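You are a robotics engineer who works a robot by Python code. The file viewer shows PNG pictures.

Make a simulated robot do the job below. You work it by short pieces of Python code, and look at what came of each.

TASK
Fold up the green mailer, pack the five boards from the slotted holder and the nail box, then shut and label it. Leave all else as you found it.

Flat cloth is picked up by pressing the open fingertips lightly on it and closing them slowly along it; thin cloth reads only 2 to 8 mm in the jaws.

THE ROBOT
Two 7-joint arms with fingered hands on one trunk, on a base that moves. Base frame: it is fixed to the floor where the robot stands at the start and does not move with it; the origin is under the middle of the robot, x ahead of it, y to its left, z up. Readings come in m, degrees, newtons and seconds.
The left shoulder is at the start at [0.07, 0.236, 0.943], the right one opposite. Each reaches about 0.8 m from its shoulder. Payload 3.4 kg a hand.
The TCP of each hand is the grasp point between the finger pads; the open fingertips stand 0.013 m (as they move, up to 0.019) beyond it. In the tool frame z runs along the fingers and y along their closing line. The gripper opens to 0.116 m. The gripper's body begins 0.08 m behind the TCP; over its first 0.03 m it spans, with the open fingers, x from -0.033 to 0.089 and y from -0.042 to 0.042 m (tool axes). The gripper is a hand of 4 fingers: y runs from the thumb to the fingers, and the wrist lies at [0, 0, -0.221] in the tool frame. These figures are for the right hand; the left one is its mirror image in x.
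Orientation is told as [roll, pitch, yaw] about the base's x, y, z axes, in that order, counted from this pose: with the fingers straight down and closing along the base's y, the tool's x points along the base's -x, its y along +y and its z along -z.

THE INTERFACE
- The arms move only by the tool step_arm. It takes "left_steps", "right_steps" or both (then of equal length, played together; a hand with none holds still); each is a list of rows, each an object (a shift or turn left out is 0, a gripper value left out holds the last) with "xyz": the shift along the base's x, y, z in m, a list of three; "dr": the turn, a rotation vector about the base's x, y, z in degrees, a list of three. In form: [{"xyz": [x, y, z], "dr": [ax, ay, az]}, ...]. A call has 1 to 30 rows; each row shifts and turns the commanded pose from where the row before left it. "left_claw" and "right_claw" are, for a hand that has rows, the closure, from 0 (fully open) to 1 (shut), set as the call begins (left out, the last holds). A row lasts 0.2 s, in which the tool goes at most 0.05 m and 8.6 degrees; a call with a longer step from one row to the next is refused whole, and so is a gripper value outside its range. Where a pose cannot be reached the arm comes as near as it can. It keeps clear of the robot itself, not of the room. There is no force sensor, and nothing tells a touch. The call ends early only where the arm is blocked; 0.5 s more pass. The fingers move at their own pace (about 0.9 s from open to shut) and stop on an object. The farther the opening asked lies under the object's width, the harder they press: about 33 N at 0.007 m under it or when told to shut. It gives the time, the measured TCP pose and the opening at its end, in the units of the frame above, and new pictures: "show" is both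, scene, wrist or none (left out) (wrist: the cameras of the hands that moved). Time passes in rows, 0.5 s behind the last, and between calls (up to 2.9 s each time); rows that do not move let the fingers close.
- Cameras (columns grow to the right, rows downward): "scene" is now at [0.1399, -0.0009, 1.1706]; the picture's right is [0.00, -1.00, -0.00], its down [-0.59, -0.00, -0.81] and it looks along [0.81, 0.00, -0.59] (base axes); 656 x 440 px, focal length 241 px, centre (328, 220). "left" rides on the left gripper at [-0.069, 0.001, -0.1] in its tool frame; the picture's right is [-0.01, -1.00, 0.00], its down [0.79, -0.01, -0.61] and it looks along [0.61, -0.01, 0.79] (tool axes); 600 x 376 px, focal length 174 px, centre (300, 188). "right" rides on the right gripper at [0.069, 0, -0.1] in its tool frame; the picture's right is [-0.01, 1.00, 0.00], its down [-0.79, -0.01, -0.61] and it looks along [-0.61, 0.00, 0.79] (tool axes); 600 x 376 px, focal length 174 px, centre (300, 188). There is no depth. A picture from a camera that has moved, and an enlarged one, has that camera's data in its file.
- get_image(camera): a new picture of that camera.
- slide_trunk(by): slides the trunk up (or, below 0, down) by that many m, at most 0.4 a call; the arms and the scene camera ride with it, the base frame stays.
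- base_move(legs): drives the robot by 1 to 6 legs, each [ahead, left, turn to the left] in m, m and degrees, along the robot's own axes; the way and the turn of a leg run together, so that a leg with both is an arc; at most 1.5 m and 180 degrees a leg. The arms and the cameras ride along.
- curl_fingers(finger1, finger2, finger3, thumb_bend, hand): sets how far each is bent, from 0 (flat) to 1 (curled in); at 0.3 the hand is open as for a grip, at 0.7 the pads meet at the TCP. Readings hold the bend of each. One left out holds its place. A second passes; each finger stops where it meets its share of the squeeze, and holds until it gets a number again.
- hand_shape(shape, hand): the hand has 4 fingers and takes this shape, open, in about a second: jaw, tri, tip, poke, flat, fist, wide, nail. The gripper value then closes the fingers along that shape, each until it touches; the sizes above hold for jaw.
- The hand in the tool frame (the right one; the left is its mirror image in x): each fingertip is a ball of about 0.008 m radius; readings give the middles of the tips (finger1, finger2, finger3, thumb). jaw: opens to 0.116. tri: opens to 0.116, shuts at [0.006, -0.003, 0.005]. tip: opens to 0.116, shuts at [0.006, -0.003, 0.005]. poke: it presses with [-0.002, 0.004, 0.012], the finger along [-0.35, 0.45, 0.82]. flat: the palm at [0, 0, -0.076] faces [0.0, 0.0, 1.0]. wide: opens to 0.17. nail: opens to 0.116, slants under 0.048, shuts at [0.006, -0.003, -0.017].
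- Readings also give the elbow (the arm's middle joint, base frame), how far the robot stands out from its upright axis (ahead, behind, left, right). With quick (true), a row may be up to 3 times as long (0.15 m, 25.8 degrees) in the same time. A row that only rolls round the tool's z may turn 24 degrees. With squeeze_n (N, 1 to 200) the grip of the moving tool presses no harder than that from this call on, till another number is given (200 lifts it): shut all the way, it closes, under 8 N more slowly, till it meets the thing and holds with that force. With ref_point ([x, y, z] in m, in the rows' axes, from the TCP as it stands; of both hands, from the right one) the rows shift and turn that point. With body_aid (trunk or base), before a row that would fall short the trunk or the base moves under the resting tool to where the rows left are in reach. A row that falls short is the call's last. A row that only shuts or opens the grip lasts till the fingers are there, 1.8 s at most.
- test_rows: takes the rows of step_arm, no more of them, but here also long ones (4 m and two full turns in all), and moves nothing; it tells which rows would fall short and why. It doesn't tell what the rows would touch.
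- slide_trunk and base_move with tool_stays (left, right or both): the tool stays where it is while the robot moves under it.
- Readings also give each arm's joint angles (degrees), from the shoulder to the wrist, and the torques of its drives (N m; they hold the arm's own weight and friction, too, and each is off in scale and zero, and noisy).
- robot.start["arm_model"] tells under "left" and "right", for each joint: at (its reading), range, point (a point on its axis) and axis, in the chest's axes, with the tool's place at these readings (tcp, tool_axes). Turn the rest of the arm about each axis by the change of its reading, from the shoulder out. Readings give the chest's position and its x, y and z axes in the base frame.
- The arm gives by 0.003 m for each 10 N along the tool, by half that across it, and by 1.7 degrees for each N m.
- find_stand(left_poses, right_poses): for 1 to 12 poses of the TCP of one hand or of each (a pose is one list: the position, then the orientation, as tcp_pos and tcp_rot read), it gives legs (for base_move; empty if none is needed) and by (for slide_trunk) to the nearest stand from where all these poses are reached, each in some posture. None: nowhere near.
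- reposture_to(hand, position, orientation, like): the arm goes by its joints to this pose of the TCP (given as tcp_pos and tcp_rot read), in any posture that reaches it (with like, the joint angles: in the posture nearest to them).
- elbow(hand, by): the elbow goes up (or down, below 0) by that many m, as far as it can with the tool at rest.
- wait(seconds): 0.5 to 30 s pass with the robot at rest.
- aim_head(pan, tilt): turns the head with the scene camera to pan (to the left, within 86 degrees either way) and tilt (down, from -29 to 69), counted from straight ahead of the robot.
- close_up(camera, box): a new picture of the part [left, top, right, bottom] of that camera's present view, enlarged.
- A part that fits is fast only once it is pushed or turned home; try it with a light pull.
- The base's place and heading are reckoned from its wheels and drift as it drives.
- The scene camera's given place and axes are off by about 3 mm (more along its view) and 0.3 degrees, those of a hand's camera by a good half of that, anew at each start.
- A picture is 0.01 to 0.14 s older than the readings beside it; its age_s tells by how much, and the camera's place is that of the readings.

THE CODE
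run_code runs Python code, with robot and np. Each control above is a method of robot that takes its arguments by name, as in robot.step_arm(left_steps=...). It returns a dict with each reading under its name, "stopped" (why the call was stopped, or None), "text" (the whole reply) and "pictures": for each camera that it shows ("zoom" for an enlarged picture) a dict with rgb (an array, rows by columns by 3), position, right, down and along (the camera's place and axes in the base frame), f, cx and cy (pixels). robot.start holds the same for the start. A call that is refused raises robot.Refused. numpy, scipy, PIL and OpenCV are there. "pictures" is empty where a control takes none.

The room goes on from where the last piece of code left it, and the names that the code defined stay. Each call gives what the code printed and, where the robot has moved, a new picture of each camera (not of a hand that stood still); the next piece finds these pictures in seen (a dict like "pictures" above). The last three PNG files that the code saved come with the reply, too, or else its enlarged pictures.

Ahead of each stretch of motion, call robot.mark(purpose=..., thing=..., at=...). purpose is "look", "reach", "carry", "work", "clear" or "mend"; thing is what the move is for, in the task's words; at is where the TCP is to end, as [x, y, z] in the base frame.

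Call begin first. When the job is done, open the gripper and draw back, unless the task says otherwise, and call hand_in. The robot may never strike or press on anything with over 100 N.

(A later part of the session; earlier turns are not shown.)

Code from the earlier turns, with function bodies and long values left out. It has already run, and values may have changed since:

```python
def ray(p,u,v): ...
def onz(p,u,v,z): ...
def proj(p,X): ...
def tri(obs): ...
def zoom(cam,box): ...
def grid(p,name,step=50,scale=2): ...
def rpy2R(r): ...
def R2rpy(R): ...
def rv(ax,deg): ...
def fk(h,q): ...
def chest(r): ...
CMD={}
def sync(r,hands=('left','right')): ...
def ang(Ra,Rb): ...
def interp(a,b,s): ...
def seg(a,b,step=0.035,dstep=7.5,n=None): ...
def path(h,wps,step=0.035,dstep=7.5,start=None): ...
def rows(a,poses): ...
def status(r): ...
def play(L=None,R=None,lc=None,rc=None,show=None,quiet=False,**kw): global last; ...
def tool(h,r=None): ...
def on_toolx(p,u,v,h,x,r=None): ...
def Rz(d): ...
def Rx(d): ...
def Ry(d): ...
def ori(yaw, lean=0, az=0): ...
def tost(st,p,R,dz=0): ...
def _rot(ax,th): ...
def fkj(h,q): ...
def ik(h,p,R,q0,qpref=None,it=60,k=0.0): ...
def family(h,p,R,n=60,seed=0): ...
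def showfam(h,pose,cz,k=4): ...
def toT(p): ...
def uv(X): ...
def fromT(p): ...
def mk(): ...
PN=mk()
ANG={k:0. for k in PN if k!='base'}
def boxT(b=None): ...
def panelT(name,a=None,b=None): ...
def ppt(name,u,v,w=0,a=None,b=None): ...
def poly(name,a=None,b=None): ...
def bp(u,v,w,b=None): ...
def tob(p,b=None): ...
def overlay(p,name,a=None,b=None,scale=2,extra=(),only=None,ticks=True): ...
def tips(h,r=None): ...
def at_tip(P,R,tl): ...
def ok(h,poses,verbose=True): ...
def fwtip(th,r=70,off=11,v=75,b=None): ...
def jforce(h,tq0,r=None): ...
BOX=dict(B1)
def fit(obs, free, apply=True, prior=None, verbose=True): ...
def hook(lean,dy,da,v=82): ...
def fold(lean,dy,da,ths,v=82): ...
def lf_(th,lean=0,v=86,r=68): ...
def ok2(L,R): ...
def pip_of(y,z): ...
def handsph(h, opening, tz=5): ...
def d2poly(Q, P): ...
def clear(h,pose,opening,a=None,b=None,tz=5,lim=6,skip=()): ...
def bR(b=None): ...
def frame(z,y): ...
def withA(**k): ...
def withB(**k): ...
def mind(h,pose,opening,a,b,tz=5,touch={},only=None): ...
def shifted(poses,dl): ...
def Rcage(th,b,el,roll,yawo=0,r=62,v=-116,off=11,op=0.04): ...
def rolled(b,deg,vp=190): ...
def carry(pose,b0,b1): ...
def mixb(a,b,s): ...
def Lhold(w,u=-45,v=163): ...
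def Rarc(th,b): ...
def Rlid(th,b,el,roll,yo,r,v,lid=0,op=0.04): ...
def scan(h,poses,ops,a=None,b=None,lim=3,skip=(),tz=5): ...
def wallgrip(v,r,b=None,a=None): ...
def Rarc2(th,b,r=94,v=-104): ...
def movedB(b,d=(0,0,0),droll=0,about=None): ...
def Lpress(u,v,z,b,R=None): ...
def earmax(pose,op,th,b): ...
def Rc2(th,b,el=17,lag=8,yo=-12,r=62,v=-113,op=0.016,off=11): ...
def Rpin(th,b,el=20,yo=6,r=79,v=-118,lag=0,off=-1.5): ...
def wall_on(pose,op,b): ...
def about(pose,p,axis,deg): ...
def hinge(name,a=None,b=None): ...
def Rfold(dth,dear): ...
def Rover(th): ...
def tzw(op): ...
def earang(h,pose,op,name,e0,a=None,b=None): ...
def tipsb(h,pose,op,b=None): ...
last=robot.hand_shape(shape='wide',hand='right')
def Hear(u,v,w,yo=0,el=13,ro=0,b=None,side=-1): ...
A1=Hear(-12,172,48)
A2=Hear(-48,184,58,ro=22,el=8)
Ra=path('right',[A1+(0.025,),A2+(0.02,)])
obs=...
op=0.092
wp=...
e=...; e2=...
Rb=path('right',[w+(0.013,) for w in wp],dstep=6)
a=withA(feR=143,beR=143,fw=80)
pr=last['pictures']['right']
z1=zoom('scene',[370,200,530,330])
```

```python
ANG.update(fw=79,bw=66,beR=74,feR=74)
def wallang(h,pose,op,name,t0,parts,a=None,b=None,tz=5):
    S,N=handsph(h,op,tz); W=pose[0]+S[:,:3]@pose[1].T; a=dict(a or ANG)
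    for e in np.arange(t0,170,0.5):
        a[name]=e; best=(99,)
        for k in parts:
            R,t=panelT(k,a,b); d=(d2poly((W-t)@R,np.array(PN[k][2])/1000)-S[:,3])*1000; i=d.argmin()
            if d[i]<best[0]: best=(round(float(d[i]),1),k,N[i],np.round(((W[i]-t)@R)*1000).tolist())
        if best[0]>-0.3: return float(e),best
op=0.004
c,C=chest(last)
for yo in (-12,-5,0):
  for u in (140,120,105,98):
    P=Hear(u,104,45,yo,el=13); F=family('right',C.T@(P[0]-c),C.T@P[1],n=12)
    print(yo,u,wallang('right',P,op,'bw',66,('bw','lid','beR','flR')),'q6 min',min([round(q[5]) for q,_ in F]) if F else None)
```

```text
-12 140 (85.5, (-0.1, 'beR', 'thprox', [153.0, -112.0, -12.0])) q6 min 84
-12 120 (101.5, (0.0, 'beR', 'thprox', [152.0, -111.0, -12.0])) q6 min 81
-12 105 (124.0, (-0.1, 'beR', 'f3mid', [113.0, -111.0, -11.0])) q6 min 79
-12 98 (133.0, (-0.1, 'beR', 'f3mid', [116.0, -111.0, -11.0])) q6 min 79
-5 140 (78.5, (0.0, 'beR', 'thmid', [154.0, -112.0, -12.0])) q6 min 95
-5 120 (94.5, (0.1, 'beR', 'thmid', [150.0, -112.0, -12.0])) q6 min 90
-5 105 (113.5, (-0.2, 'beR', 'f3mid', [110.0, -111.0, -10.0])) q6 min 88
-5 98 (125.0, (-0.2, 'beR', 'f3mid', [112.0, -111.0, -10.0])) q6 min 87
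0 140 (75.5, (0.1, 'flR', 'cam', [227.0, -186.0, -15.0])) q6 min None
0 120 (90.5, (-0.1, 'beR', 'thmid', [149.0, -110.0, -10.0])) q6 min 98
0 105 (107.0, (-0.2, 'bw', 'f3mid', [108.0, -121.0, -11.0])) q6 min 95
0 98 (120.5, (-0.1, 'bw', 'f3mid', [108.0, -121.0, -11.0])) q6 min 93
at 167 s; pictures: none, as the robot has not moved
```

```python
op=0.045
D1=Hear(2,85,47,el=8); D2=Hear(4,166,48,el=8)
wp=[Hear(50,170,46,-8,el=9),Hear(97,150,45,-11,el=9),Hear(99,112,45,-8,el=9),Hear(80,111,45,-6,el=9),Hear(61,111,45,-4,el=9)]
for P in wp:
    S,N=handsph('right',op)
    w_=wallang('right',P,op,'bw',66,('bw',),withA(beR=74))
    a=withA(bw=w_[0]); r2=earang('right',P,op,'beR',74,a); a['beR']=r2[0]
    print(w_,r2,'|',clear('right',P,op,a,lim=10,skip=('bw','beR')))
Rw_=path('right',[D1+(0.008,),D2+(0.025,)])
Rx_=path('right',[w+(0.025 if i<3 else 0.012,) for i,w in enumerate(wp)],start=D2)
print(ok('right',Rw_+Rx_))
q=np.array(last['right_joint angles'])
for i,(p,R) in enumerate(Rw_+Rx_):
    q,e,pts=ik('right',C.T@(p-c),C.T@R,q)
    if i%2==0: print(i,np.round(q),round(e,4))
```

```text
(66.0, (47.3, 'bw', 'f1tip', [139.0, -166.0, 25.0])) (np.float64(74.0), 'thtip', 12, array([ 114., -205.])) | iwR:brk+9
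(66.0, (25.4, 'bw', 'f3tip', [98.0, -142.0, 22.0])) (np.float64(77.0), 'thtip', 0, array([ 133., -157.])) | iwR:brk+8
(66.0, (9.3, 'bw', 'f1tip', [158.0, -108.0, -20.0])) (np.float64(147.0), 'f3tip', 0, array([  99., -137.])) | lid:f1tip+10 iwR:brk+9
(72.5, (-0.2, 'bw', 'f1tip', [149.0, -106.0, -11.0])) (np.float64(124.0), 'f3tip', 0, array([  95., -153.])) | lid:f1tip+7,f1mid+6 iwR:brk+8 flR:f1tip+8,f1mid+7
(89.0, (-0.1, 'bw', 'f1tip', [143.0, -105.0, -11.0])) (np.float64(120.0), 'thtip', 0, array([ 142., -168.])) | iwR:brk+8
True
0 [ 12.  66. -50.  71. -24.  88. 139.] 0.0
2 [ 15.  64. -50.  60. -25.  96. 138.] 0.0
4 [ 21.  60. -50.  46. -29. 106. 137.] 0.0
6 [ 24.  56. -49.  41. -27. 102. 141.] 0.0
8 [ 28.  53. -49.  38. -28. 100. 143.] 0.0
10 [ 28.  52. -50.  42. -29.  95. 145.] 0.0
12 [ 26.  53. -50.  49. -29.  93. 146.] 0.0
14 [ 24.  56. -50.  53. -28.  93. 145.] 0.0
at 167 s; pictures: scene
```

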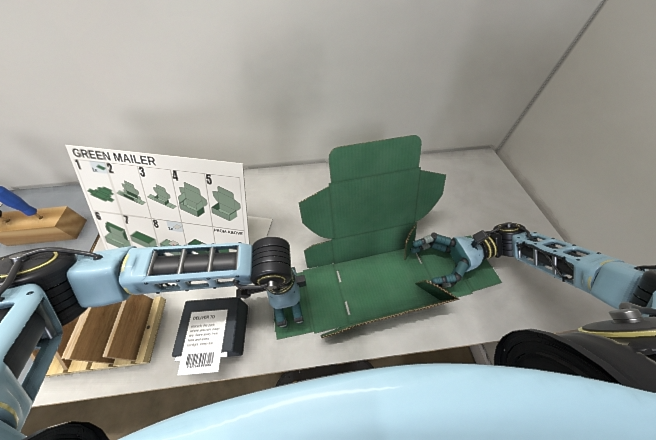

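```python
robot.mark(purpose='work',thing='green mailer (right ears)',at=[float(x) for x in D1[0]])
play(R=[D1,D1,D1,D1],quiet=True,show='wrist'); p_a=last['pictures']['right']
robot.mark(purpose='clear',thing='green mailer (right ears)',at=[float(x) for x in D2[0]])
play(R=path('right',[D2+(0.022,)]),show='both')
overlay(p_a,'a.png',withA(feR=143,beR=143))
pr=last['pictures']['right']; overlay(pr,'r.png')
z1=zoom('scene',[370,200,530,330]); overlay(z1,'o.png')
```

```text
t 168.8 stopped None
left [ 0.7244 -0.0384  0.8151] [-0.2, 0.1, 110.7] err mm [-1.1  0.9 10.6] deg 0.3 open 0.0857 elb [0.612, 0.2423, 1.1] q [63.9, 31.1, -99.8, 118.2, -121.2, 81.0, 93.9]
right [ 0.8783 -0.4281  0.853 ] [2.0, 82.1, -65.7] err mm [0.7 1.6 0.5] deg 0.4 open 0.0842 elb [0.7292, -0.5833, 1.0726] q [20.7, 59.9, -50.6, 46.4, -28.5, 106.2, 136.5]
chest [0.4474, -0.1873, 1.2107]
at 169 s; pictures: scene, right, a.png, r.png, o.png
```

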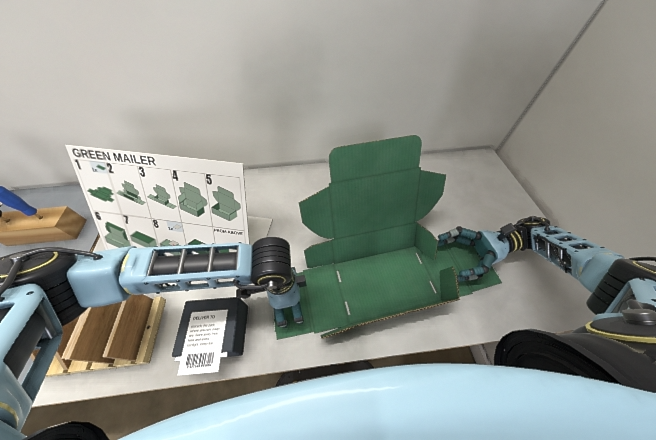

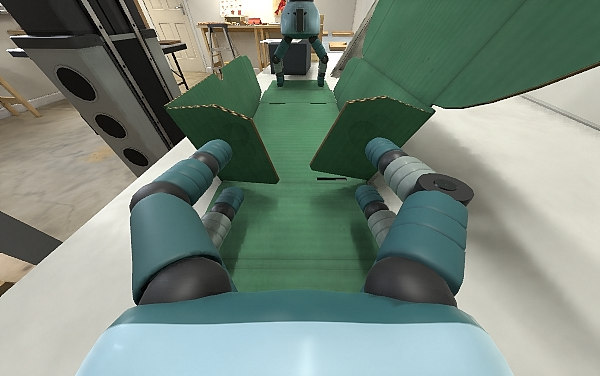

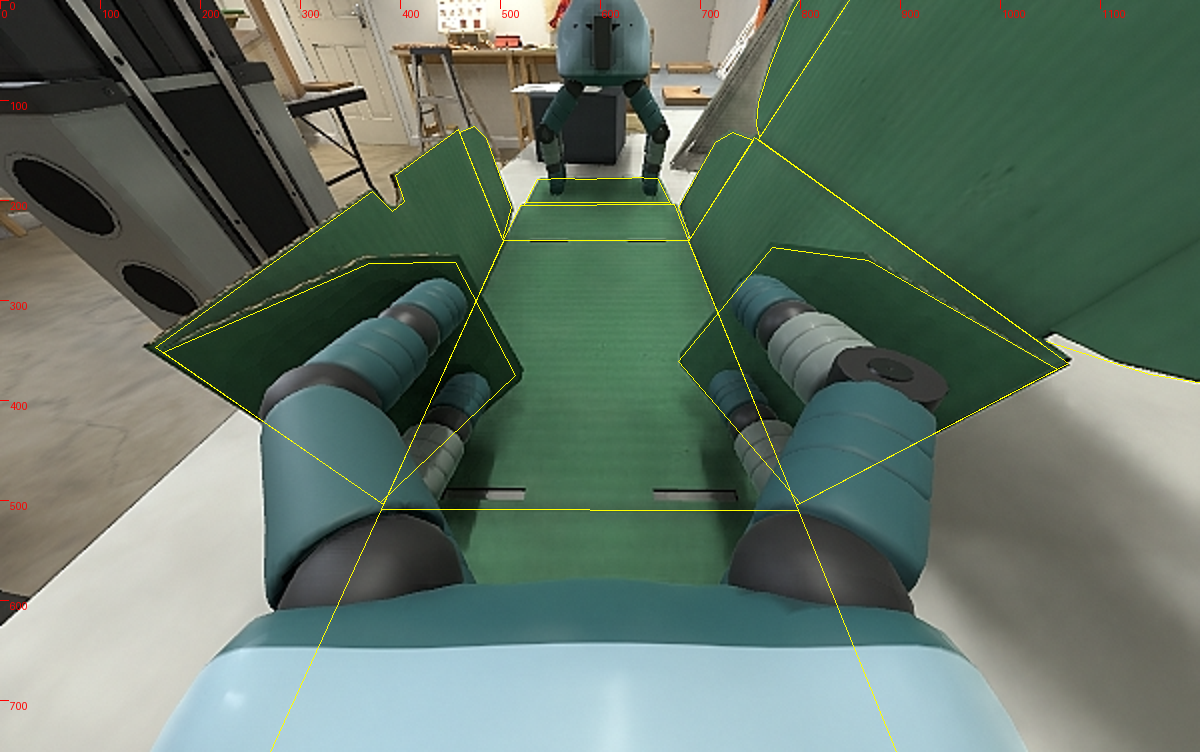

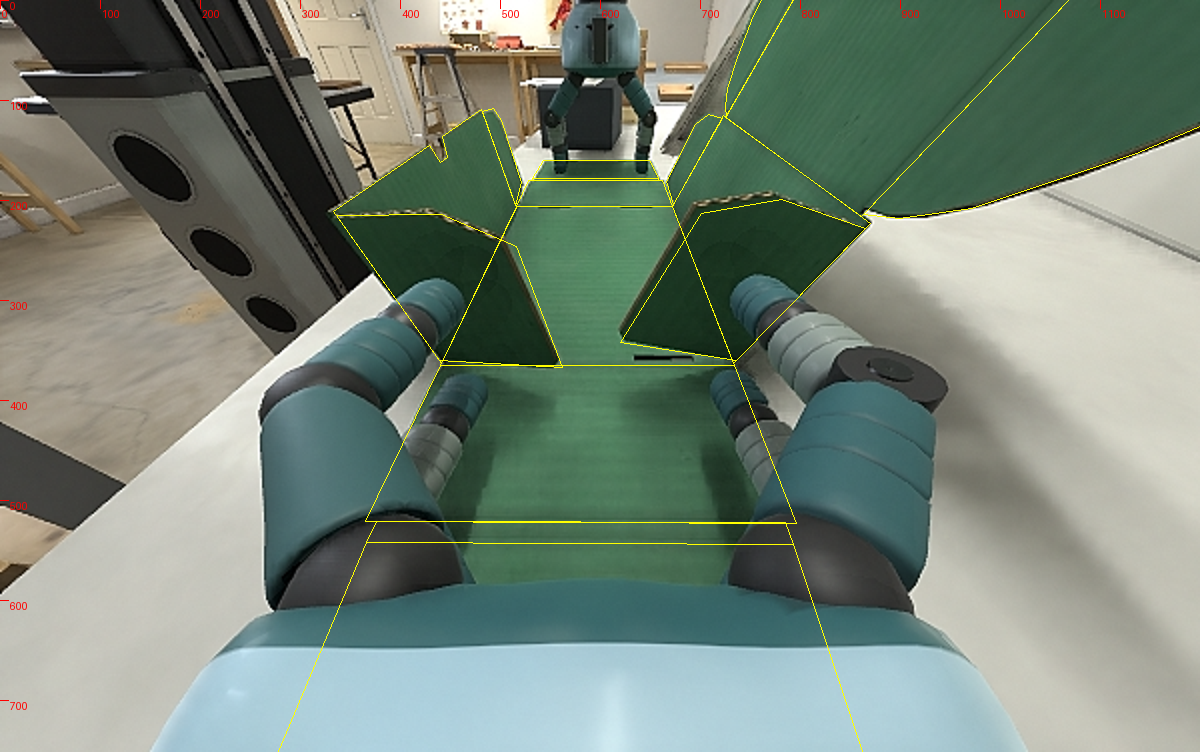

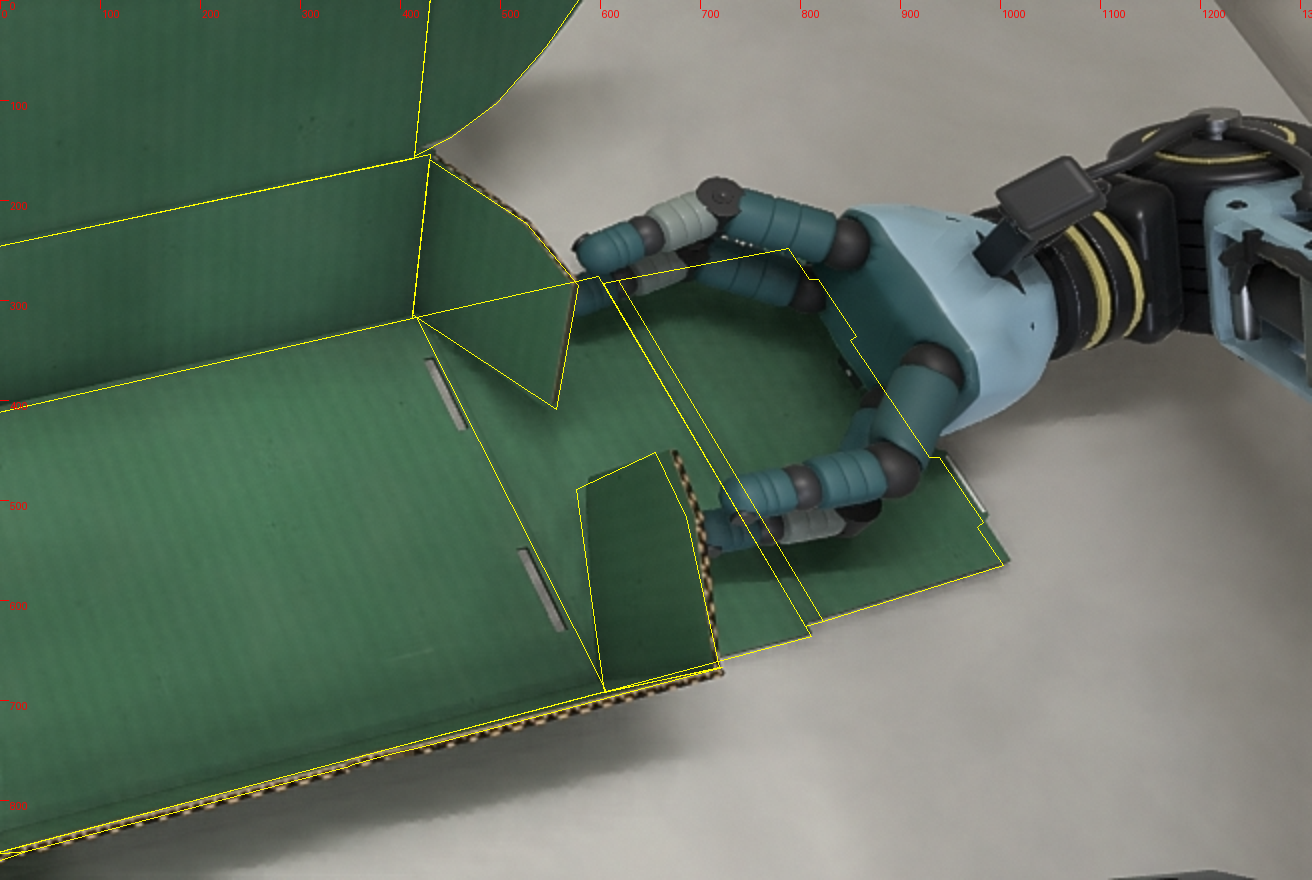

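```python
ANG.update(fw=78.5,bw=65.5,feR=70,beR=74)
op=0.054
wp=[Hear(45,168,47,-5,el=9),Hear(90,152,46,-5,el=9),Hear(92,116,46,-3,el=9),Hear(74,115,46,-2,el=9),Hear(55,115,46,-2,el=9),Hear(58,140,47,-2,el=9),Hear(50,172,52,-5,el=10)]
for P in wp:
    w_=wallang('right',P,op,'bw',65.5,('bw',),withA(beR=74))
    a=withA(bw=w_[0]); r2=earang('right',P,op,'beR',74,a); a['beR']=r2[0]
    print(w_,r2,'|',clear('right',P,op,a,lim=7,skip=('bw','beR')))
Rx_=path('right',[w+(st,) for w,st in zip(wp,(0.025,0.025,0.014,0.01,0.01,0.02,0.03))])
if ok('right',Rx_):
    robot.mark(purpose='mend',thing='green mailer (back wall, leaning back)',at=[float(x) for x in wp[4][0]])
    play(R=Rx_,rc=1-op/0.17,show='both')
    a=withA(bw=78)
    pr=last['pictures']['right']; overlay(pr,'r.png',a)
    z1=zoom('scene',[370,200,530,330]); overlay(z1,'o.png',a)
```

```text
(65.5, (45.2, 'bw', 'f1tip', [139.0, -163.0, 26.0])) (np.float64(74.0), 'f3tip', 16, array([  76., -202.])) | 
(65.5, (24.4, 'bw', 'f1tip', [157.0, -147.0, -15.0])) (np.float64(76.0), 'thtip', 1, array([ 128., -170.])) | 
(65.5, (5.6, 'bw', 'f1tip', [158.0, -110.0, -17.0])) (np.float64(119.0), 'f3tip', 0, array([  95., -147.])) | lid:f1tip+6 flR:f1tip+6
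(74.5, (0.1, 'bw', 'f1tip', [149.0, -108.0, -11.0])) (np.float64(112.0), 'thtip', 0, array([ 131., -173.])) | lid:f1tip+7
(92.0, (-0.0, 'bw', 'f2tip', [106.0, -114.0, -11.0])) (np.float64(112.0), 'thtip', 0, array([ 146., -174.])) | 
(65.5, (14.1, 'bw', 'f1tip', [145.0, -133.0, 15.0])) (np.float64(87.0), 'thtip', 0, array([ 116., -196.])) | 
(65.5, (47.3, 'bw', 'f1tip', [146.0, -167.0, 24.0])) (np.float64(74.0), 'thtip', 19, array([ 117., -213.])) | 
t 172.3 stopped None
left [ 0.7246 -0.0384  0.8151] [-0.1, 0.1, 110.6] err mm [-0.9  0.9 10.6] deg 0.2 open 0.0856 elb [0.612, 0.2423, 1.1] q [63.9, 31.1, -99.8, 118.2, -121.3, 81.0, 93.9]
right [ 0.9247 -0.4162  0.857 ] [-1.1, 79.9, -73.9] err mm [2.2 1.8 0.5] deg 0.3 open 0.0543 elb [0.7431, -0.563, 1.0671] q [27.2, 56.3, -50.5, 40.2, -29.9, 104.0, 141.2]
chest [0.4474, -0.1873, 1.2107]
at 172 s; pictures: scene, right, r.png, o.png
```

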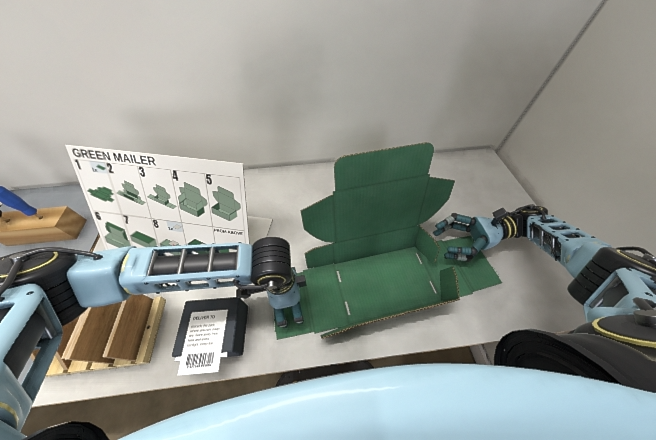

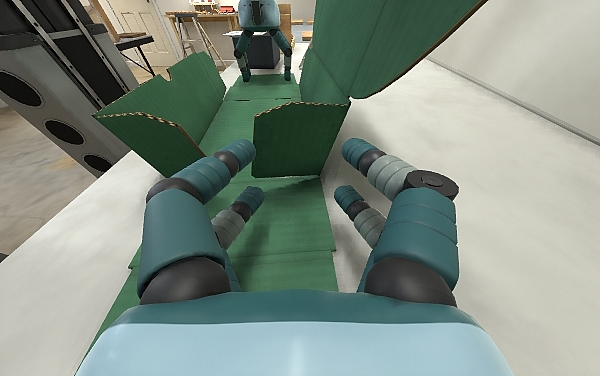

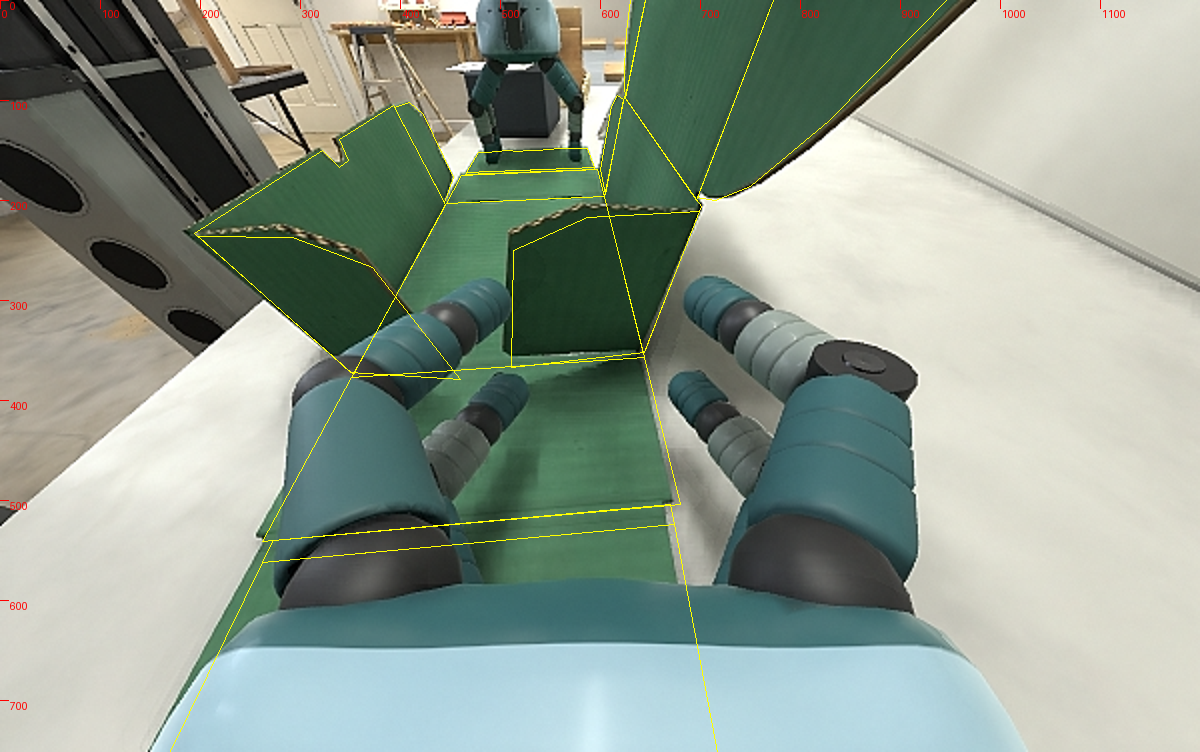

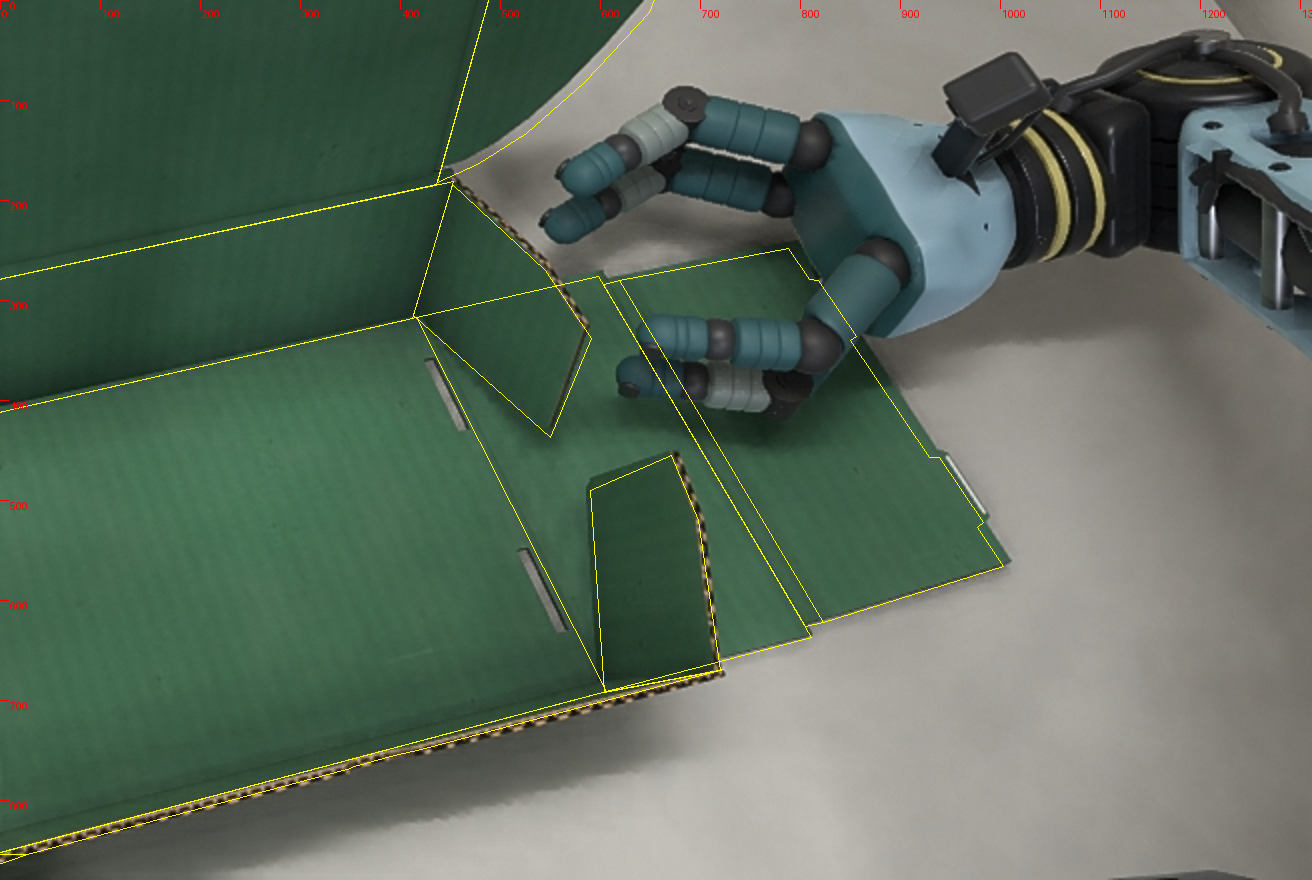

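```python
ANG.update(bw=75,fw=78.5,feR=70,beR=73,flR=-2)
def Hrot(el,ro,yo=0,side=-1):
    e,r=np.radians(el),np.radians(ro)
    z=np.array([0,-side*np.cos(e),-np.sin(e)]); up=np.array([0,-side*np.sin(e),np.cos(e)])
    return Rz(-side*yo)@frame(z,np.cos(r)*np.array([1.,0,0])+np.sin(r)*up)
def Hs(u,v,w,el,ro,yo=0,b=None,side=-1,tl=(0,0,0)):
    b=b or BOX
    return at_tip(bp(u,side*v,w,b),boxT(b)[0]@Hrot(el,ro,yo,side),tl)
def armq(h,poses,every=1,q=None):
    c,C=chest(last); q=np.array(last[h+'_joint angles'] if q is None else q)
    for i,(p,R) in enumerate(poses):
        q,e,pts=ik(h,C.T@(p-c),C.T@R,q)
        if i%every==0 or i==len(poses)-1: print(i,np.round(q),'e%.3f'%e,'elbT',np.round(toT(c+C@pts[3]),3),'wrT',np.round(toT(p-R[:,2]*0.221),3))
    return q
B5=dict(BOX); c5=fromT(np.array([0.695,-0.478,0.8045])); B5.update(x=c5[0],y=c5[1],yaw=15.0)
OPW=0.045; YT=OPW/2+0.008
S0=Hs(-100,303,36,13,0,-35,B5); S1=Hs(-55,255,35,13,0,-28,B5); S2=Hs(-15,245,35,13,0,-15,B5)
def raise_wps(b,side=-1):
    return [Hs(-10,225,62,12,15,-10,b,side),Hs(-5,195,84,11,42,-6,b,side),Hs(0,165,94,10,70,-3,b,side),Hs(0,143,93,10,90,0,b,side)]
def roll_pose(el,zl,b,side=-1,vl=132.5,yt=None): return Hs(0,vl,zl,el,90,0,b,side,tl=(0,-(yt or YT),0.005))
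RT=[(15,60),(30,58),(45,57),(60,57),(75,56),(87,50),(90,34)]
allp=path('right',[(bp(0,-260,85),Hs(0,0,0,13,0,-20)[1]),(S0[0]+[0,0,0.03],S0[1]),S0,S1,S2]+raise_wps(B5)+[roll_pose(e,z,B5) for e,z in RT],step=0.03)
print(len(allp),ok('right',allp))
armq('right',allp,3)
```

```text
42 True
0 [ 22.  61. -49.  44. -26. 102. 141.] e0.000 elbT [ 0.548 -0.756  1.079] wrT [ 0.761 -0.888  0.906]
3 [  7.  74. -44.  49. -11.  99. 138.] e0.000 elbT [ 0.507 -0.786  1.12 ] wrT [ 0.689 -0.951  0.939]
6 [-21.  88. -49.  62.  19.  93. 118.] e0.000 elbT [ 0.482 -0.803  1.175] wrT [ 0.577 -0.957  0.93 ]
9 [-33.  91. -60.  66.  39.  98. 103.] e0.000 elbT [ 0.475 -0.804  1.184] wrT [ 0.468 -0.956  0.92 ]
12 [-26.  85. -55.  65.  27.  91. 108.] e0.000 elbT [ 0.469 -0.801  1.16 ] wrT [ 0.513 -0.934  0.89 ]
15 [ -7.  76. -48.  55.  -2.  93. 124.] e0.000 elbT [ 0.483 -0.79   1.122] wrT [ 0.621 -0.93   0.889]
18 [ -8.  81. -46.  64.  -3.  92. 111.] e0.000 elbT [ 0.486 -0.796  1.144] wrT [ 0.644 -0.916  0.912]
21 [ -9.  84. -44.  71.  -3.  90.  92.] e0.000 elbT [ 0.488 -0.799  1.159] wrT [ 0.659 -0.896  0.925]
24 [ -9.  85. -42.  76.  -4.  88.  73.] e0.000 elbT [ 0.489 -0.8    1.165] wrT [ 0.672 -0.875  0.933]
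27 [ -9.  85. -40.  80.  -6.  86.  54.] e0.000 elbT [ 0.49  -0.8    1.165] wrT [ 0.685 -0.853  0.936]
30 [-10.  89. -39.  89.  -9.  77.  42.] e0.000 elbT [ 0.493 -0.802  1.182] wrT [ 0.693 -0.821  0.952]
33 [-11. 106. -39. 109. -12.  51.  48.] e0.000 elbT [ 0.509 -0.796  1.265] wrT [ 0.693 -0.771  1.024]
36 [-22. 124. -28. 125. -22.  27.  67.] e0.000 elbT [ 0.548 -0.761  1.333] wrT [ 0.693 -0.697  1.072]
39 [-37. 146. -14. 134. -47.   7. 111.] e0.023 elbT [ 0.626 -0.681  1.372] wrT [ 0.694 -0.616  1.085]
41 [ -45.  146.   -4.  134. -104.   21.  170.] e0.000 elbT [ 0.648 -0.676  1.351] wrT [ 0.694 -0.58   1.064]
at 172 s; pictures: scene
```

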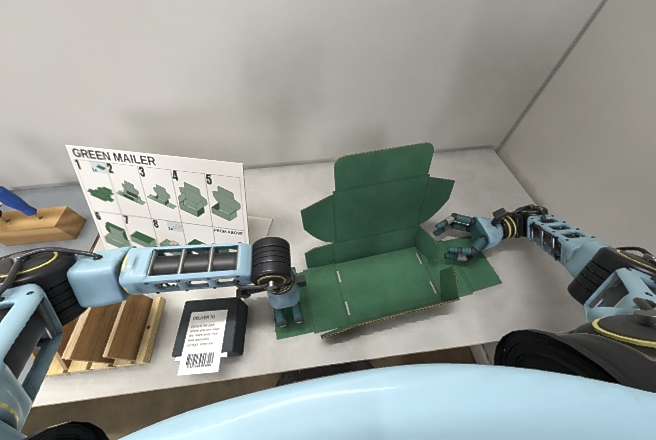

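```python
def chain(ow,ps,fr=0.5):
    a=np.radians([ow,ow+ps*fr,ow+ps]); P=[np.array([120.5,-1.5])]
    for l,t in zip((84.5,7.5,83.),a): P.append(P[-1]+l*np.array([np.cos(t),np.sin(t)]))
    return np.array(P)
def chd(P,Q):
    d=np.full(len(Q),999.); k=np.zeros(len(Q),int); s=np.zeros(len(Q))
    for i in range(3):
        e=P[i+1]-P[i]; t=np.clip((Q-P[i])@e/(e@e),0,1); dd=np.linalg.norm(Q-P[i]-t[:,None]*e,axis=1)
        m=dd<d; d[m]=dd[m]; k[m]=i; s[m]=t[m]*np.linalg.norm(e)
    return d,k,s
def simwall(h,poses,ops,b,st,side=-1,show=1):
    ow,ps=st; out=[]
    for i,P in enumerate(poses):
        op=ops if np.isscalar(ops) else ops[i]
        S,N=handsph(h,op); N=np.array(N); W=tob(P[0]+S[:,:3]@P[1].T,b); r=S[:,3]*1000
        m=np.abs(W[:,0])<76+r*0.7; Q=np.c_[side*W[m,1],W[m,2]]; r=r[m]; N=N[m]
        best=None
        for o in np.arange(max(0,ow-8),min(ow+30,94),1.):
            for p in np.arange(max(0,ps-6),min(ps+40,181),1.):
                E=22*(o+p)+0.25*(o*o+p*p/2)
                if best and E>=best[0]: break
                d,k,s=chd(chain(o,p),Q); d=d-r-1.5
                if d.min()>-0.5: best=(E,o,p,sorted({(N[j],'ori'[k[j]],int(s[j])) for j in np.where(d<1.0)[0]})); break
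        if best is None: print(i,'no solution'); out.append((ow,ps)); continue
        ow,ps=best[1:3]; out.append((ow,ps))
        if i%show==0: print(i,'ow',ow,'psi',ps,[(str(a),b_,c_) for a,b_,c_ in best[3][:4]],'|',clear(h,P,op,withA(**{('feR' if side<0 else 'feL'):88,('beR' if side<0 else 'beL'):88}),b,lim=6,skip=('owR','roR','iwR') if side<0 else ('owL','roL','iwL')))
    return out
pp=path('right',raise_wps(B5)+[roll_pose(e,z,B5) for e,z in RT],start=S2,step=0.014,dstep=7)
st=simwall('right',[S2]+pp,OPW,B5,(30,0))
```

```text
0 ow 31.0 psi 0.0 [('thtip', 'i', 28)] | 
1 ow 35.0 psi 0.0 [('thtip', 'i', 26)] | 
2 ow 40.0 psi 0.0 [('f1tip', 'i', 39)] | 
3 ow 46.0 psi 0.0 [('f1tip', 'i', 39)] | 
4 ow 50.0 psi 0.0 [('f1tip', 'i', 39)] | 
5 ow 54.0 psi 1.0 [('f1tip', 'i', 39)] | 
6 ow 58.0 psi 0.0 [('f1tip', 'i', 40)] | 
7 ow 62.0 psi 0.0 [('f1tip', 'i', 41)] | 
8 ow 65.0 psi 2.0 [('f1tip', 'i', 42)] | 
9 ow 68.0 psi 2.0 [('f1tip', 'i', 41)] | 
10 ow 71.0 psi 1.0 [('f1tip', 'i', 41)] | 
11 ow 74.0 psi 1.0 [('f1tip', 'i', 41)] | 
12 ow 77.0 psi 0.0 [('f1tip', 'i', 41)] | 
13 ow 79.0 psi 2.0 [('f1tip', 'i', 40)] | 
14 ow 82.0 psi 2.0 [('f1tip', 'i', 37)] | 
15 ow 85.0 psi 2.0 [('f1tip', 'i', 34)] | 
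16 ow 88.0 psi 2.0 [('f1tip', 'i', 31), ('f2tip', 'i', 31)] | 
17 ow 93.0 psi 12.0 [('f1tip', 'i', 27), ('f2tip', 'i', 27)] | feR:thtip+2 beR:f3tip+2
18 ow 93.0 psi 23.0 [('f1tip', 'i', 24), ('f2tip', 'i', 24)] | feR:thtip+2 beR:f3tip+2
19 ow 93.0 psi 35.0 [('f1tip', 'i', 22), ('f2tip', 'i', 22)] | feR:thtip+2 beR:f3tip+2
20 ow 93.0 psi 47.0 [('f1tip', 'i', 21), ('f2tip', 'i', 21)] | feR:thtip+2 beR:f3tip+2
21 ow 93.0 psi 59.0 [('f1tip', 'i', 21), ('f2tip', 'i', 21)] | feR:thtip+2 beR:f3tip+2
22 ow 93.0 psi 70.0 [('f1tip', 'i', 21), ('f2tip', 'i', 21)] | feR:thtip+2 beR:f3tip+2
23 ow 89.0 psi 86.0 [('f1tip', 'i', 28), ('f2tip', 'i', 28)] | feR:thtip+2 beR:f3tip+2
24 ow 87.0 psi 96.0 [('f1tip', 'i', 33), ('f2tip', 'i', 33), ('f3tip', 'o', 58), ('thtip', 'o', 58)] | feR:thtip+2 beR:f3tip+2
25 ow 87.0 psi 102.0 [('f1tip', 'i', 35), ('f2tip', 'i', 35), ('f3tip', 'o', 58), ('thtip', 'o', 58)] | feR:thtip+2 beR:f3tip+2
26 ow 88.0 psi 106.0 [('f1tip', 'i', 36), ('f2tip', 'i', 36), ('f3tip', 'o', 58), ('thtip', 'o', 58)] | feR:thtip+2 beR:f3tip+2
27 ow 87.0 psi 113.0 [('f1tip', 'i', 40), ('f2tip', 'i', 40), ('f3tip', 'o', 58), ('thtip', 'o', 58)] | feR:thtip+2 beR:f3tip+2
28 ow 87.0 psi 118.0 [('f1tip', 'i', 43), ('f2tip', 'i', 43), ('f3tip', 'o', 58), ('thtip', 'o', 58)] | feR:thtip+2 beR:f3tip+2
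29 ow 88.0 psi 123.0 [('f1tip', 'i', 44), ('f2tip', 'i', 44), ('f3tip', 'o', 57), ('thtip', 'o', 57)] | feR:thtip+2 beR:f3tip+2
30 ow 87.0 psi 131.0 [('f1tip', 'i', 50), ('f2tip', 'i', 50), ('f3tip', 'o', 54), ('thtip', 'o', 54)] | feR:thtip+2,thmid+6 beR:f3tip+2,f3mid+5
31 ow 87.0 psi 138.0 [('f1tip', 'i', 56), ('f2tip', 'i', 56), ('f3tip', 'o', 52), ('thtip', 'o', 52)] | feR:thtip+2,thmid+5 beR:f3tip+2,f3mid+5
32 ow 87.0 psi 144.0 [('f1tip', 'i', 61), ('f2tip', 'i', 61), ('f3tip', 'o', 44), ('thtip', 'o', 44)] | feR:thtip+2,thmid+5 beR:f3tip+2,f3mid+5
33 ow 86.0 psi 149.0 [('f1tip', 'i', 69), ('f2tip', 'i', 69), ('f3tip', 'o', 36), ('thtip', 'o', 36)] | feR:thtip+2,thmid+4 beR:f3tip+2,f3mid+4
at 172 s; pictures: none, as the robot has not moved
```

```python
def raise_wps(b,side=-1):
    return [Hs(-10,228,66,12,15,-10,b,side),Hs(-5,200,94,11,42,-6,b,side),Hs(0,172,110,11,70,-3,b,side),roll_pose(12,86,b,side,137)]
RT=[(25,89,133),(48,95,132),(64,88,132),(65,63,131.5),(78,56,131.5),(88,48,131.5),(90,36,131.5)]
pp=path('right',raise_wps(B5)+[roll_pose(e,z,B5,vl=v) for e,z,v in RT],start=S2,step=0.014,dstep=7)
st=simwall('right',[S2]+pp,OPW,B5,(30,0),show=2)
Bn=dict(BOX)
G=wallgrip(25,63); Gup=(G[0]-G[1][:,2]*0.045,G[1]); p0=CMD['left'][0]
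La=path('left',[(p0+[0,0,0.03],None,0.03),(bp(-30,200,95),None,0.04),(bp(-85,90,118),Gup[1],0.04),Gup+(0.035,),G+(0.018,)])
scan('left',La[1:],0.05,lim=5)
Bt=rolled(B5,-14,vp=140); Bt['z']+=0.004
Lb=[carry(G,Bn,mixb(Bn,Bt,s)) for s in np.linspace(0,1,7)[1:]]
print('lift',Lb[-1][0]-G[0])
Ra=path('right',[(bp(10,-235,70),Hs(0,0,0,13,0,-20)[1]),(S0[0]+[0,0,0.022],S0[1]),S0],step=0.03)
scan('right',Ra,OPW,lim=5)
print(len(La),len(Ra),ok('left',La+Lb),ok2(La,Ra))
Lp=Lpress(-4,40,0.807,B5,ori(B5['yaw']+90))
print(ok('left',La+Lb+path('left',[(Lb[-1][0]+[0,0,0.05],None),(Lp[0]+[0,0,0.11],Lp[1]),Lp],start=Lb[-1])))
```

```text
0 ow 31.0 psi 0.0 [('thtip', 'i', 28)] | 
2 ow 40.0 psi 1.0 [('f1tip', 'i', 42)] | 
4 ow 50.0 psi 1.0 [('f1tip', 'i', 45)] | 
6 ow 58.0 psi 1.0 [('f1tip', 'i', 48)] | 
8 ow 65.0 psi 1.0 [('f1tip', 'i', 53)] | 
10 ow 70.0 psi 2.0 [('f1tip', 'i', 55)] | 
12 ow 73.0 psi 7.0 [('f1tip', 'i', 56)] | 
14 ow 78.0 psi 12.0 [('f1tip', 'i', 56)] | 
16 ow 85.0 psi 18.0 [('f1tip', 'i', 54), ('f2tip', 'i', 54), ('f3tip', 'r', 2), ('thtip', 'r', 2)] | 
18 ow 87.0 psi 29.0 [('f1tip', 'i', 55), ('f2tip', 'i', 55), ('f3tip', 'r', 4), ('thtip', 'r', 4)] | 
20 ow 93.0 psi 26.0 [('f1tip', 'i', 52), ('f2tip', 'i', 52)] | 
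22 ow 93.0 psi 37.0 [('f1tip', 'i', 52), ('f2tip', 'i', 52)] | 
24 ow 88.0 psi 63.0 [('f1tip', 'i', 50), ('f2tip', 'i', 50)] | 
26 ow 90.0 psi 84.0 [('f1tip', 'i', 39), ('f2tip', 'i', 39)] | feR:thtip+1 beR:f3tip+2
28 ow 88.0 psi 115.0 [('f1tip', 'i', 43), ('f2tip', 'i', 43), ('f3tip', 'o', 61), ('thtip', 'o', 61)] | feR:thtip+1,thmid+6 beR:f3tip+1,f3mid+6
30 ow 88.0 psi 133.0 [('f1tip', 'i', 51), ('f2tip', 'i', 51), ('f3tip', 'o', 53), ('thtip', 'o', 53)] | feR:thtip+1,thmid+4 beR:f3tip+1,f3mid+4
32 ow 87.0 psi 147.0 [('f1tip', 'i', 67), ('f2tip', 'i', 67), ('f3tip', 'o', 38), ('thtip', 'o', 38)] | feR:thtip+1,thmid+3 beR:f3tip+1,f3mid+3
lift [-0.0203  0.0313  0.0299]
left left hand would fall short: row 10 (row 10: the arm would meet the robot's body; short by 0.015 m and 0.0 degrees; another posture of the arm reaches the last pose; with body_aid the robot looks for a place from which the rows are in reach)
["left hand would fall short: row 10 (row 10: the arm would meet the robot's body; short by 0.015 m and 0.0 degrees; no clear posture reaches the last pose from here; it does with the base -0.1 m ahead and 0.0 to the left; it does with the tool turned by [-14.0,"]
13 10 False False
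left left hand would fall short: row 10 (row 10: the arm would meet the robot's body; short by 0.015 m and 0.0 degrees; another posture of the arm reaches the last pose; with body_aid the robot looks for a place from which the rows are in reach)
False
at 172 s; pictures: scene
```

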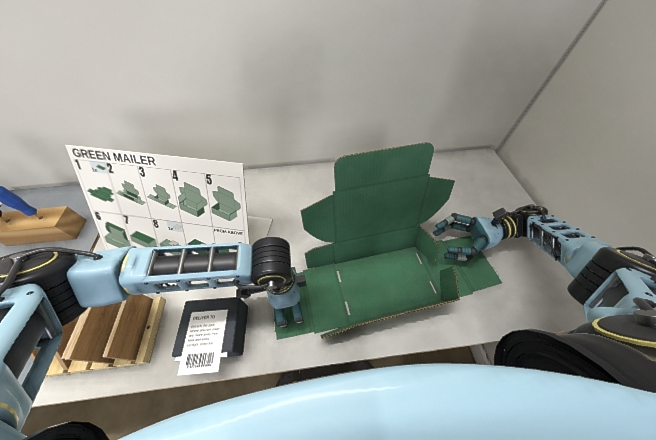

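```python
for v,lean in ((35,7),(45,7),(45,4),(55,6)):
    G=(wallgrip(v,63)[0],ori(Bn['yaw']+90,lean,Bn['yaw']+180)); Gup=(G[0]+[0,0,0.04]-bR()[:,0]*0.005,G[1])
    La=path('left',[(p0+[0,0,0.03],None,0.03),(bp(-30,200,95),None,0.04),(bp(-80,110,112),Gup[1],0.04),Gup+(0.035,),G+(0.018,)])
    Lb=[carry(G,Bn,mixb(Bn,Bt,s)) for s in np.linspace(0,1,7)[1:]]
    Lc=path('left',[(Lb[-1][0]+[0,0,0.04],None),(Lp[0]+[0,0,0.11],Lp[1]),Lp],start=Lb[-1])
    print(v,lean,scan('left',La[1:],0.05,lim=5),ok('left',La+Lb+Lc))
```

```text
35 7 True True
45 7 True True
45 4 True True
55 6 True True
at 172 s; pictures: scene
```

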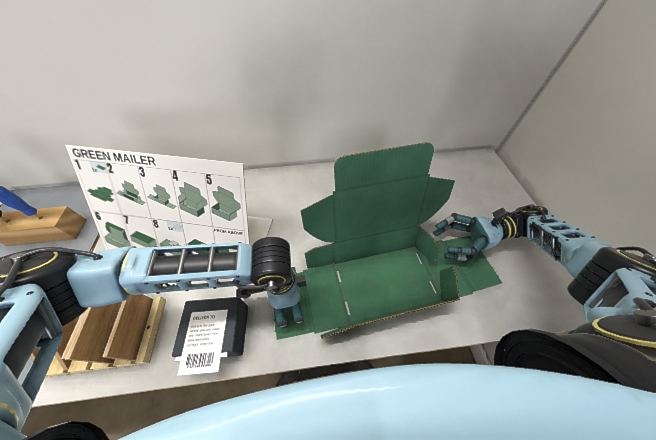

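```python
G=(wallgrip(38,63)[0],ori(Bn['yaw']+90,7,Bn['yaw']+180)); Gup=(G[0]+[0,0,0.04]-bR()[:,0]*0.005,G[1])
La=path('left',[(p0+[0,0,0.03],None,0.03),(bp(-25,200,100),None,0.04),(bp(-75,110,114),Gup[1],0.04),Gup+(0.035,),G+(0.018,)])
g=scan('left',La[1:],0.085,lim=5) and scan('right',Ra,OPW,lim=5)
if g and ok2(La,Ra):
    robot.mark(purpose='reach',thing='green mailer (front wall, to tip the blank)',at=[float(x) for x in G[0]])
    play(L=La,R=Ra,rc=1-OPW/0.17,quiet=True)
    play(L=[G],lc=1.0,show='both')
    print(np.round(np.array(last['left_fingertips'])*1000,1), toT(last['right_elbow']))
    pr=robot.get_image(camera='right')['pictures']['right']; overlay(pr,'r.png')
    z1=zoom('scene',[260,130,600,380]); overlay(z1,'o.png')
```

```text
t 179.8 stopped None
left [ 0.7085 -0.2761  0.8665] [-7.0, -0.1, 111.9] err mm [-1.7  1.3  0.6] deg 0.2 open 0.0001 elb [0.6876, 0.0217, 1.1003] q [64.8, -19.1, -100.5, 92.9, -119.9, 92.8, 117.8]
right [ 0.7795 -0.5956  0.8423] [-0.1, 76.8, -110.0] err mm [ 0.7 -0.8  1.8] deg 0.2 open 0.0446 elb [0.6622, -0.6489, 1.1586] q [-29.4, 84.0, -59.4, 59.7, 34.1, 96.9, 104.8]
chest [0.4498, -0.1882, 1.2112]
[[-18.8   7.9   4.8]
 [ 19.1   7.7   4.3]
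 [ 19.2  -3.8   3.1]
 [-17.9  -4.7   3.9]] [ 0.4661 -0.8015  1.1586]
at 180 s; pictures: scene, right, left, r.png, o.png
```

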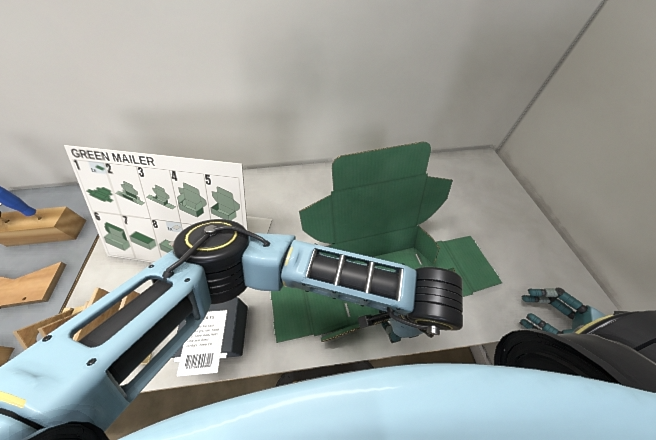

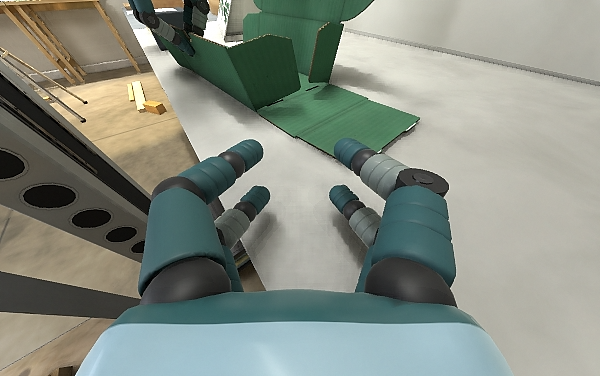

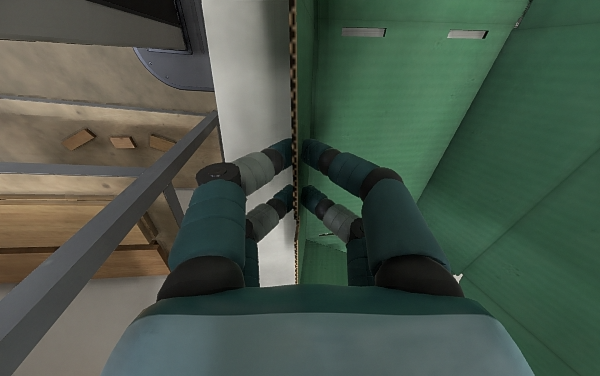

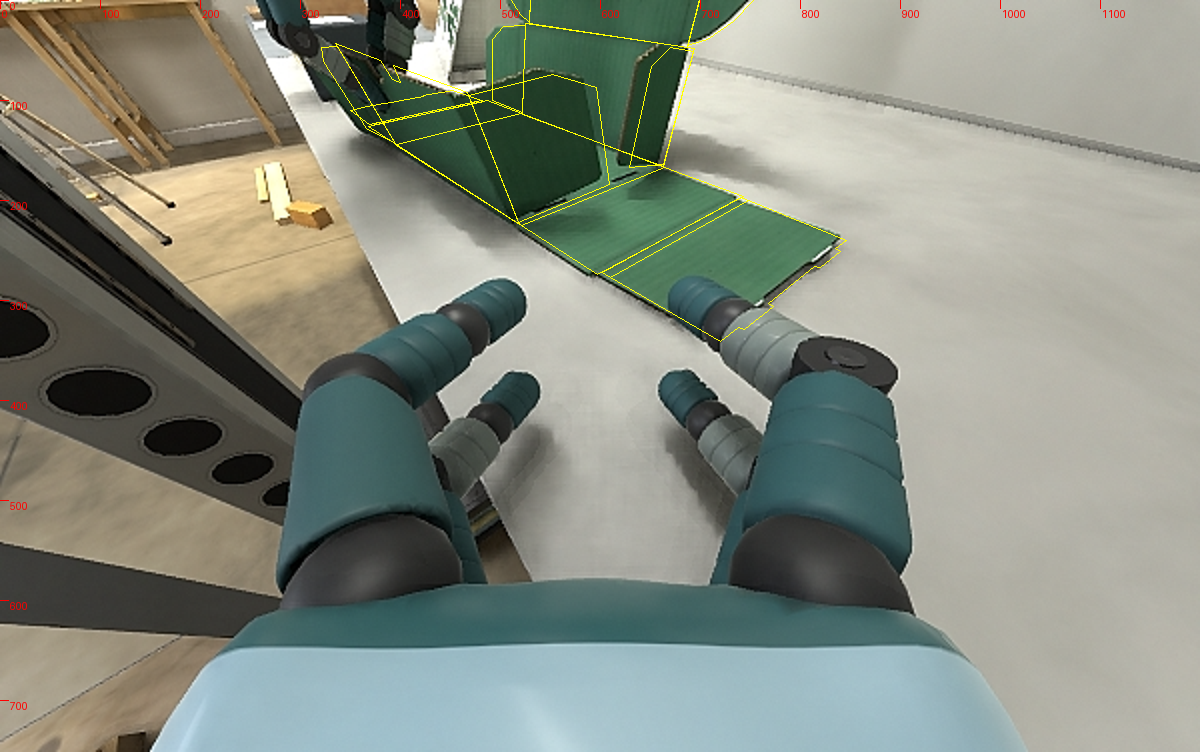

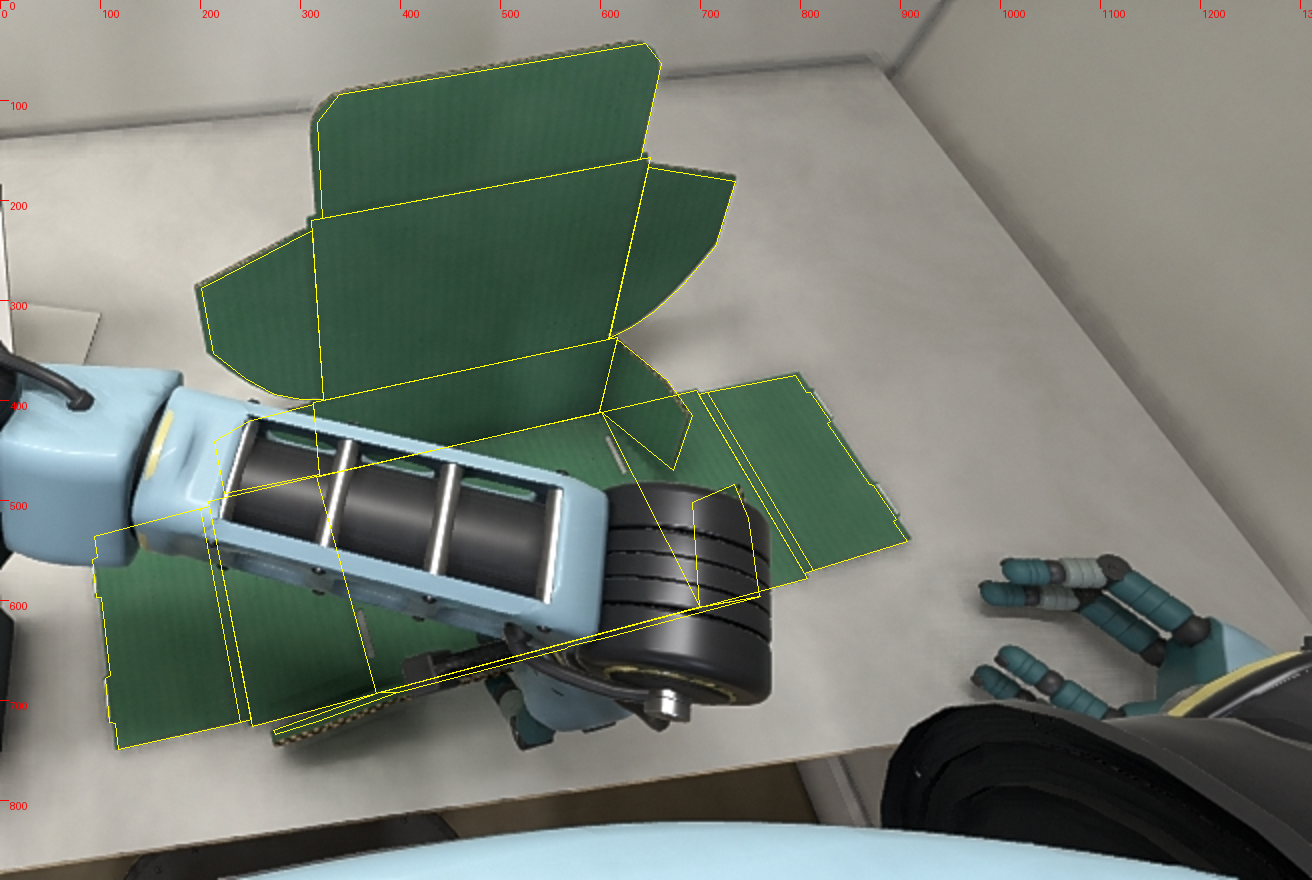

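```python
Lb=[carry(G,Bn,mixb(Bn,Bt,s)) for s in np.linspace(0,1,8)[1:]]
for s in np.linspace(0,1,6): print(round(s,1),clear('right',CMD['right'],OPW,None,mixb(Bn,Bt,s),lim=15))
if ok('left',Lb):
    robot.mark(purpose='work',thing='green mailer (tipped, to get under the right side wall)',at=[float(x) for x in Lb[-1][0]])
    play(L=Lb,show='both')
    BOX.update(rolled(B5,-10,vp=170))
    pr=robot.get_image(camera='right')['pictures']['right']; overlay(pr,'r.png')
    z1=zoom('scene',[260,130,600,380]); overlay(z1,'o.png')
```

```text
0.0 table:brk+11
0.2 table:brk+11
0.4 table:brk+11
0.6 table:brk+11
0.8 table:brk+11
1.0 table:brk+11
t 181.9 stopped None
left [ 0.6897 -0.2462  0.8937] [-7.0, 13.1, 105.0] err mm [-1.8 -0.3  1. ] deg 0.9 open 0.0001 elb [0.6865, 0.1002, 1.1001] q [67.2, -2.4, -99.2, 117.1, -126.3, 84.9, 118.3]
right [ 0.7792 -0.5958  0.8423] [-0.1, 76.8, -110.0] err mm [ 0.4 -1.   1.8] deg 0.2 open 0.0446 elb [0.6595, -0.6484, 1.1569] q [-29.4, 83.9, -59.4, 59.5, 34.0, 96.9, 104.9]
chest [0.4493, -0.1882, 1.2112]
at 182 s; pictures: scene, left, r.png, o.png
```

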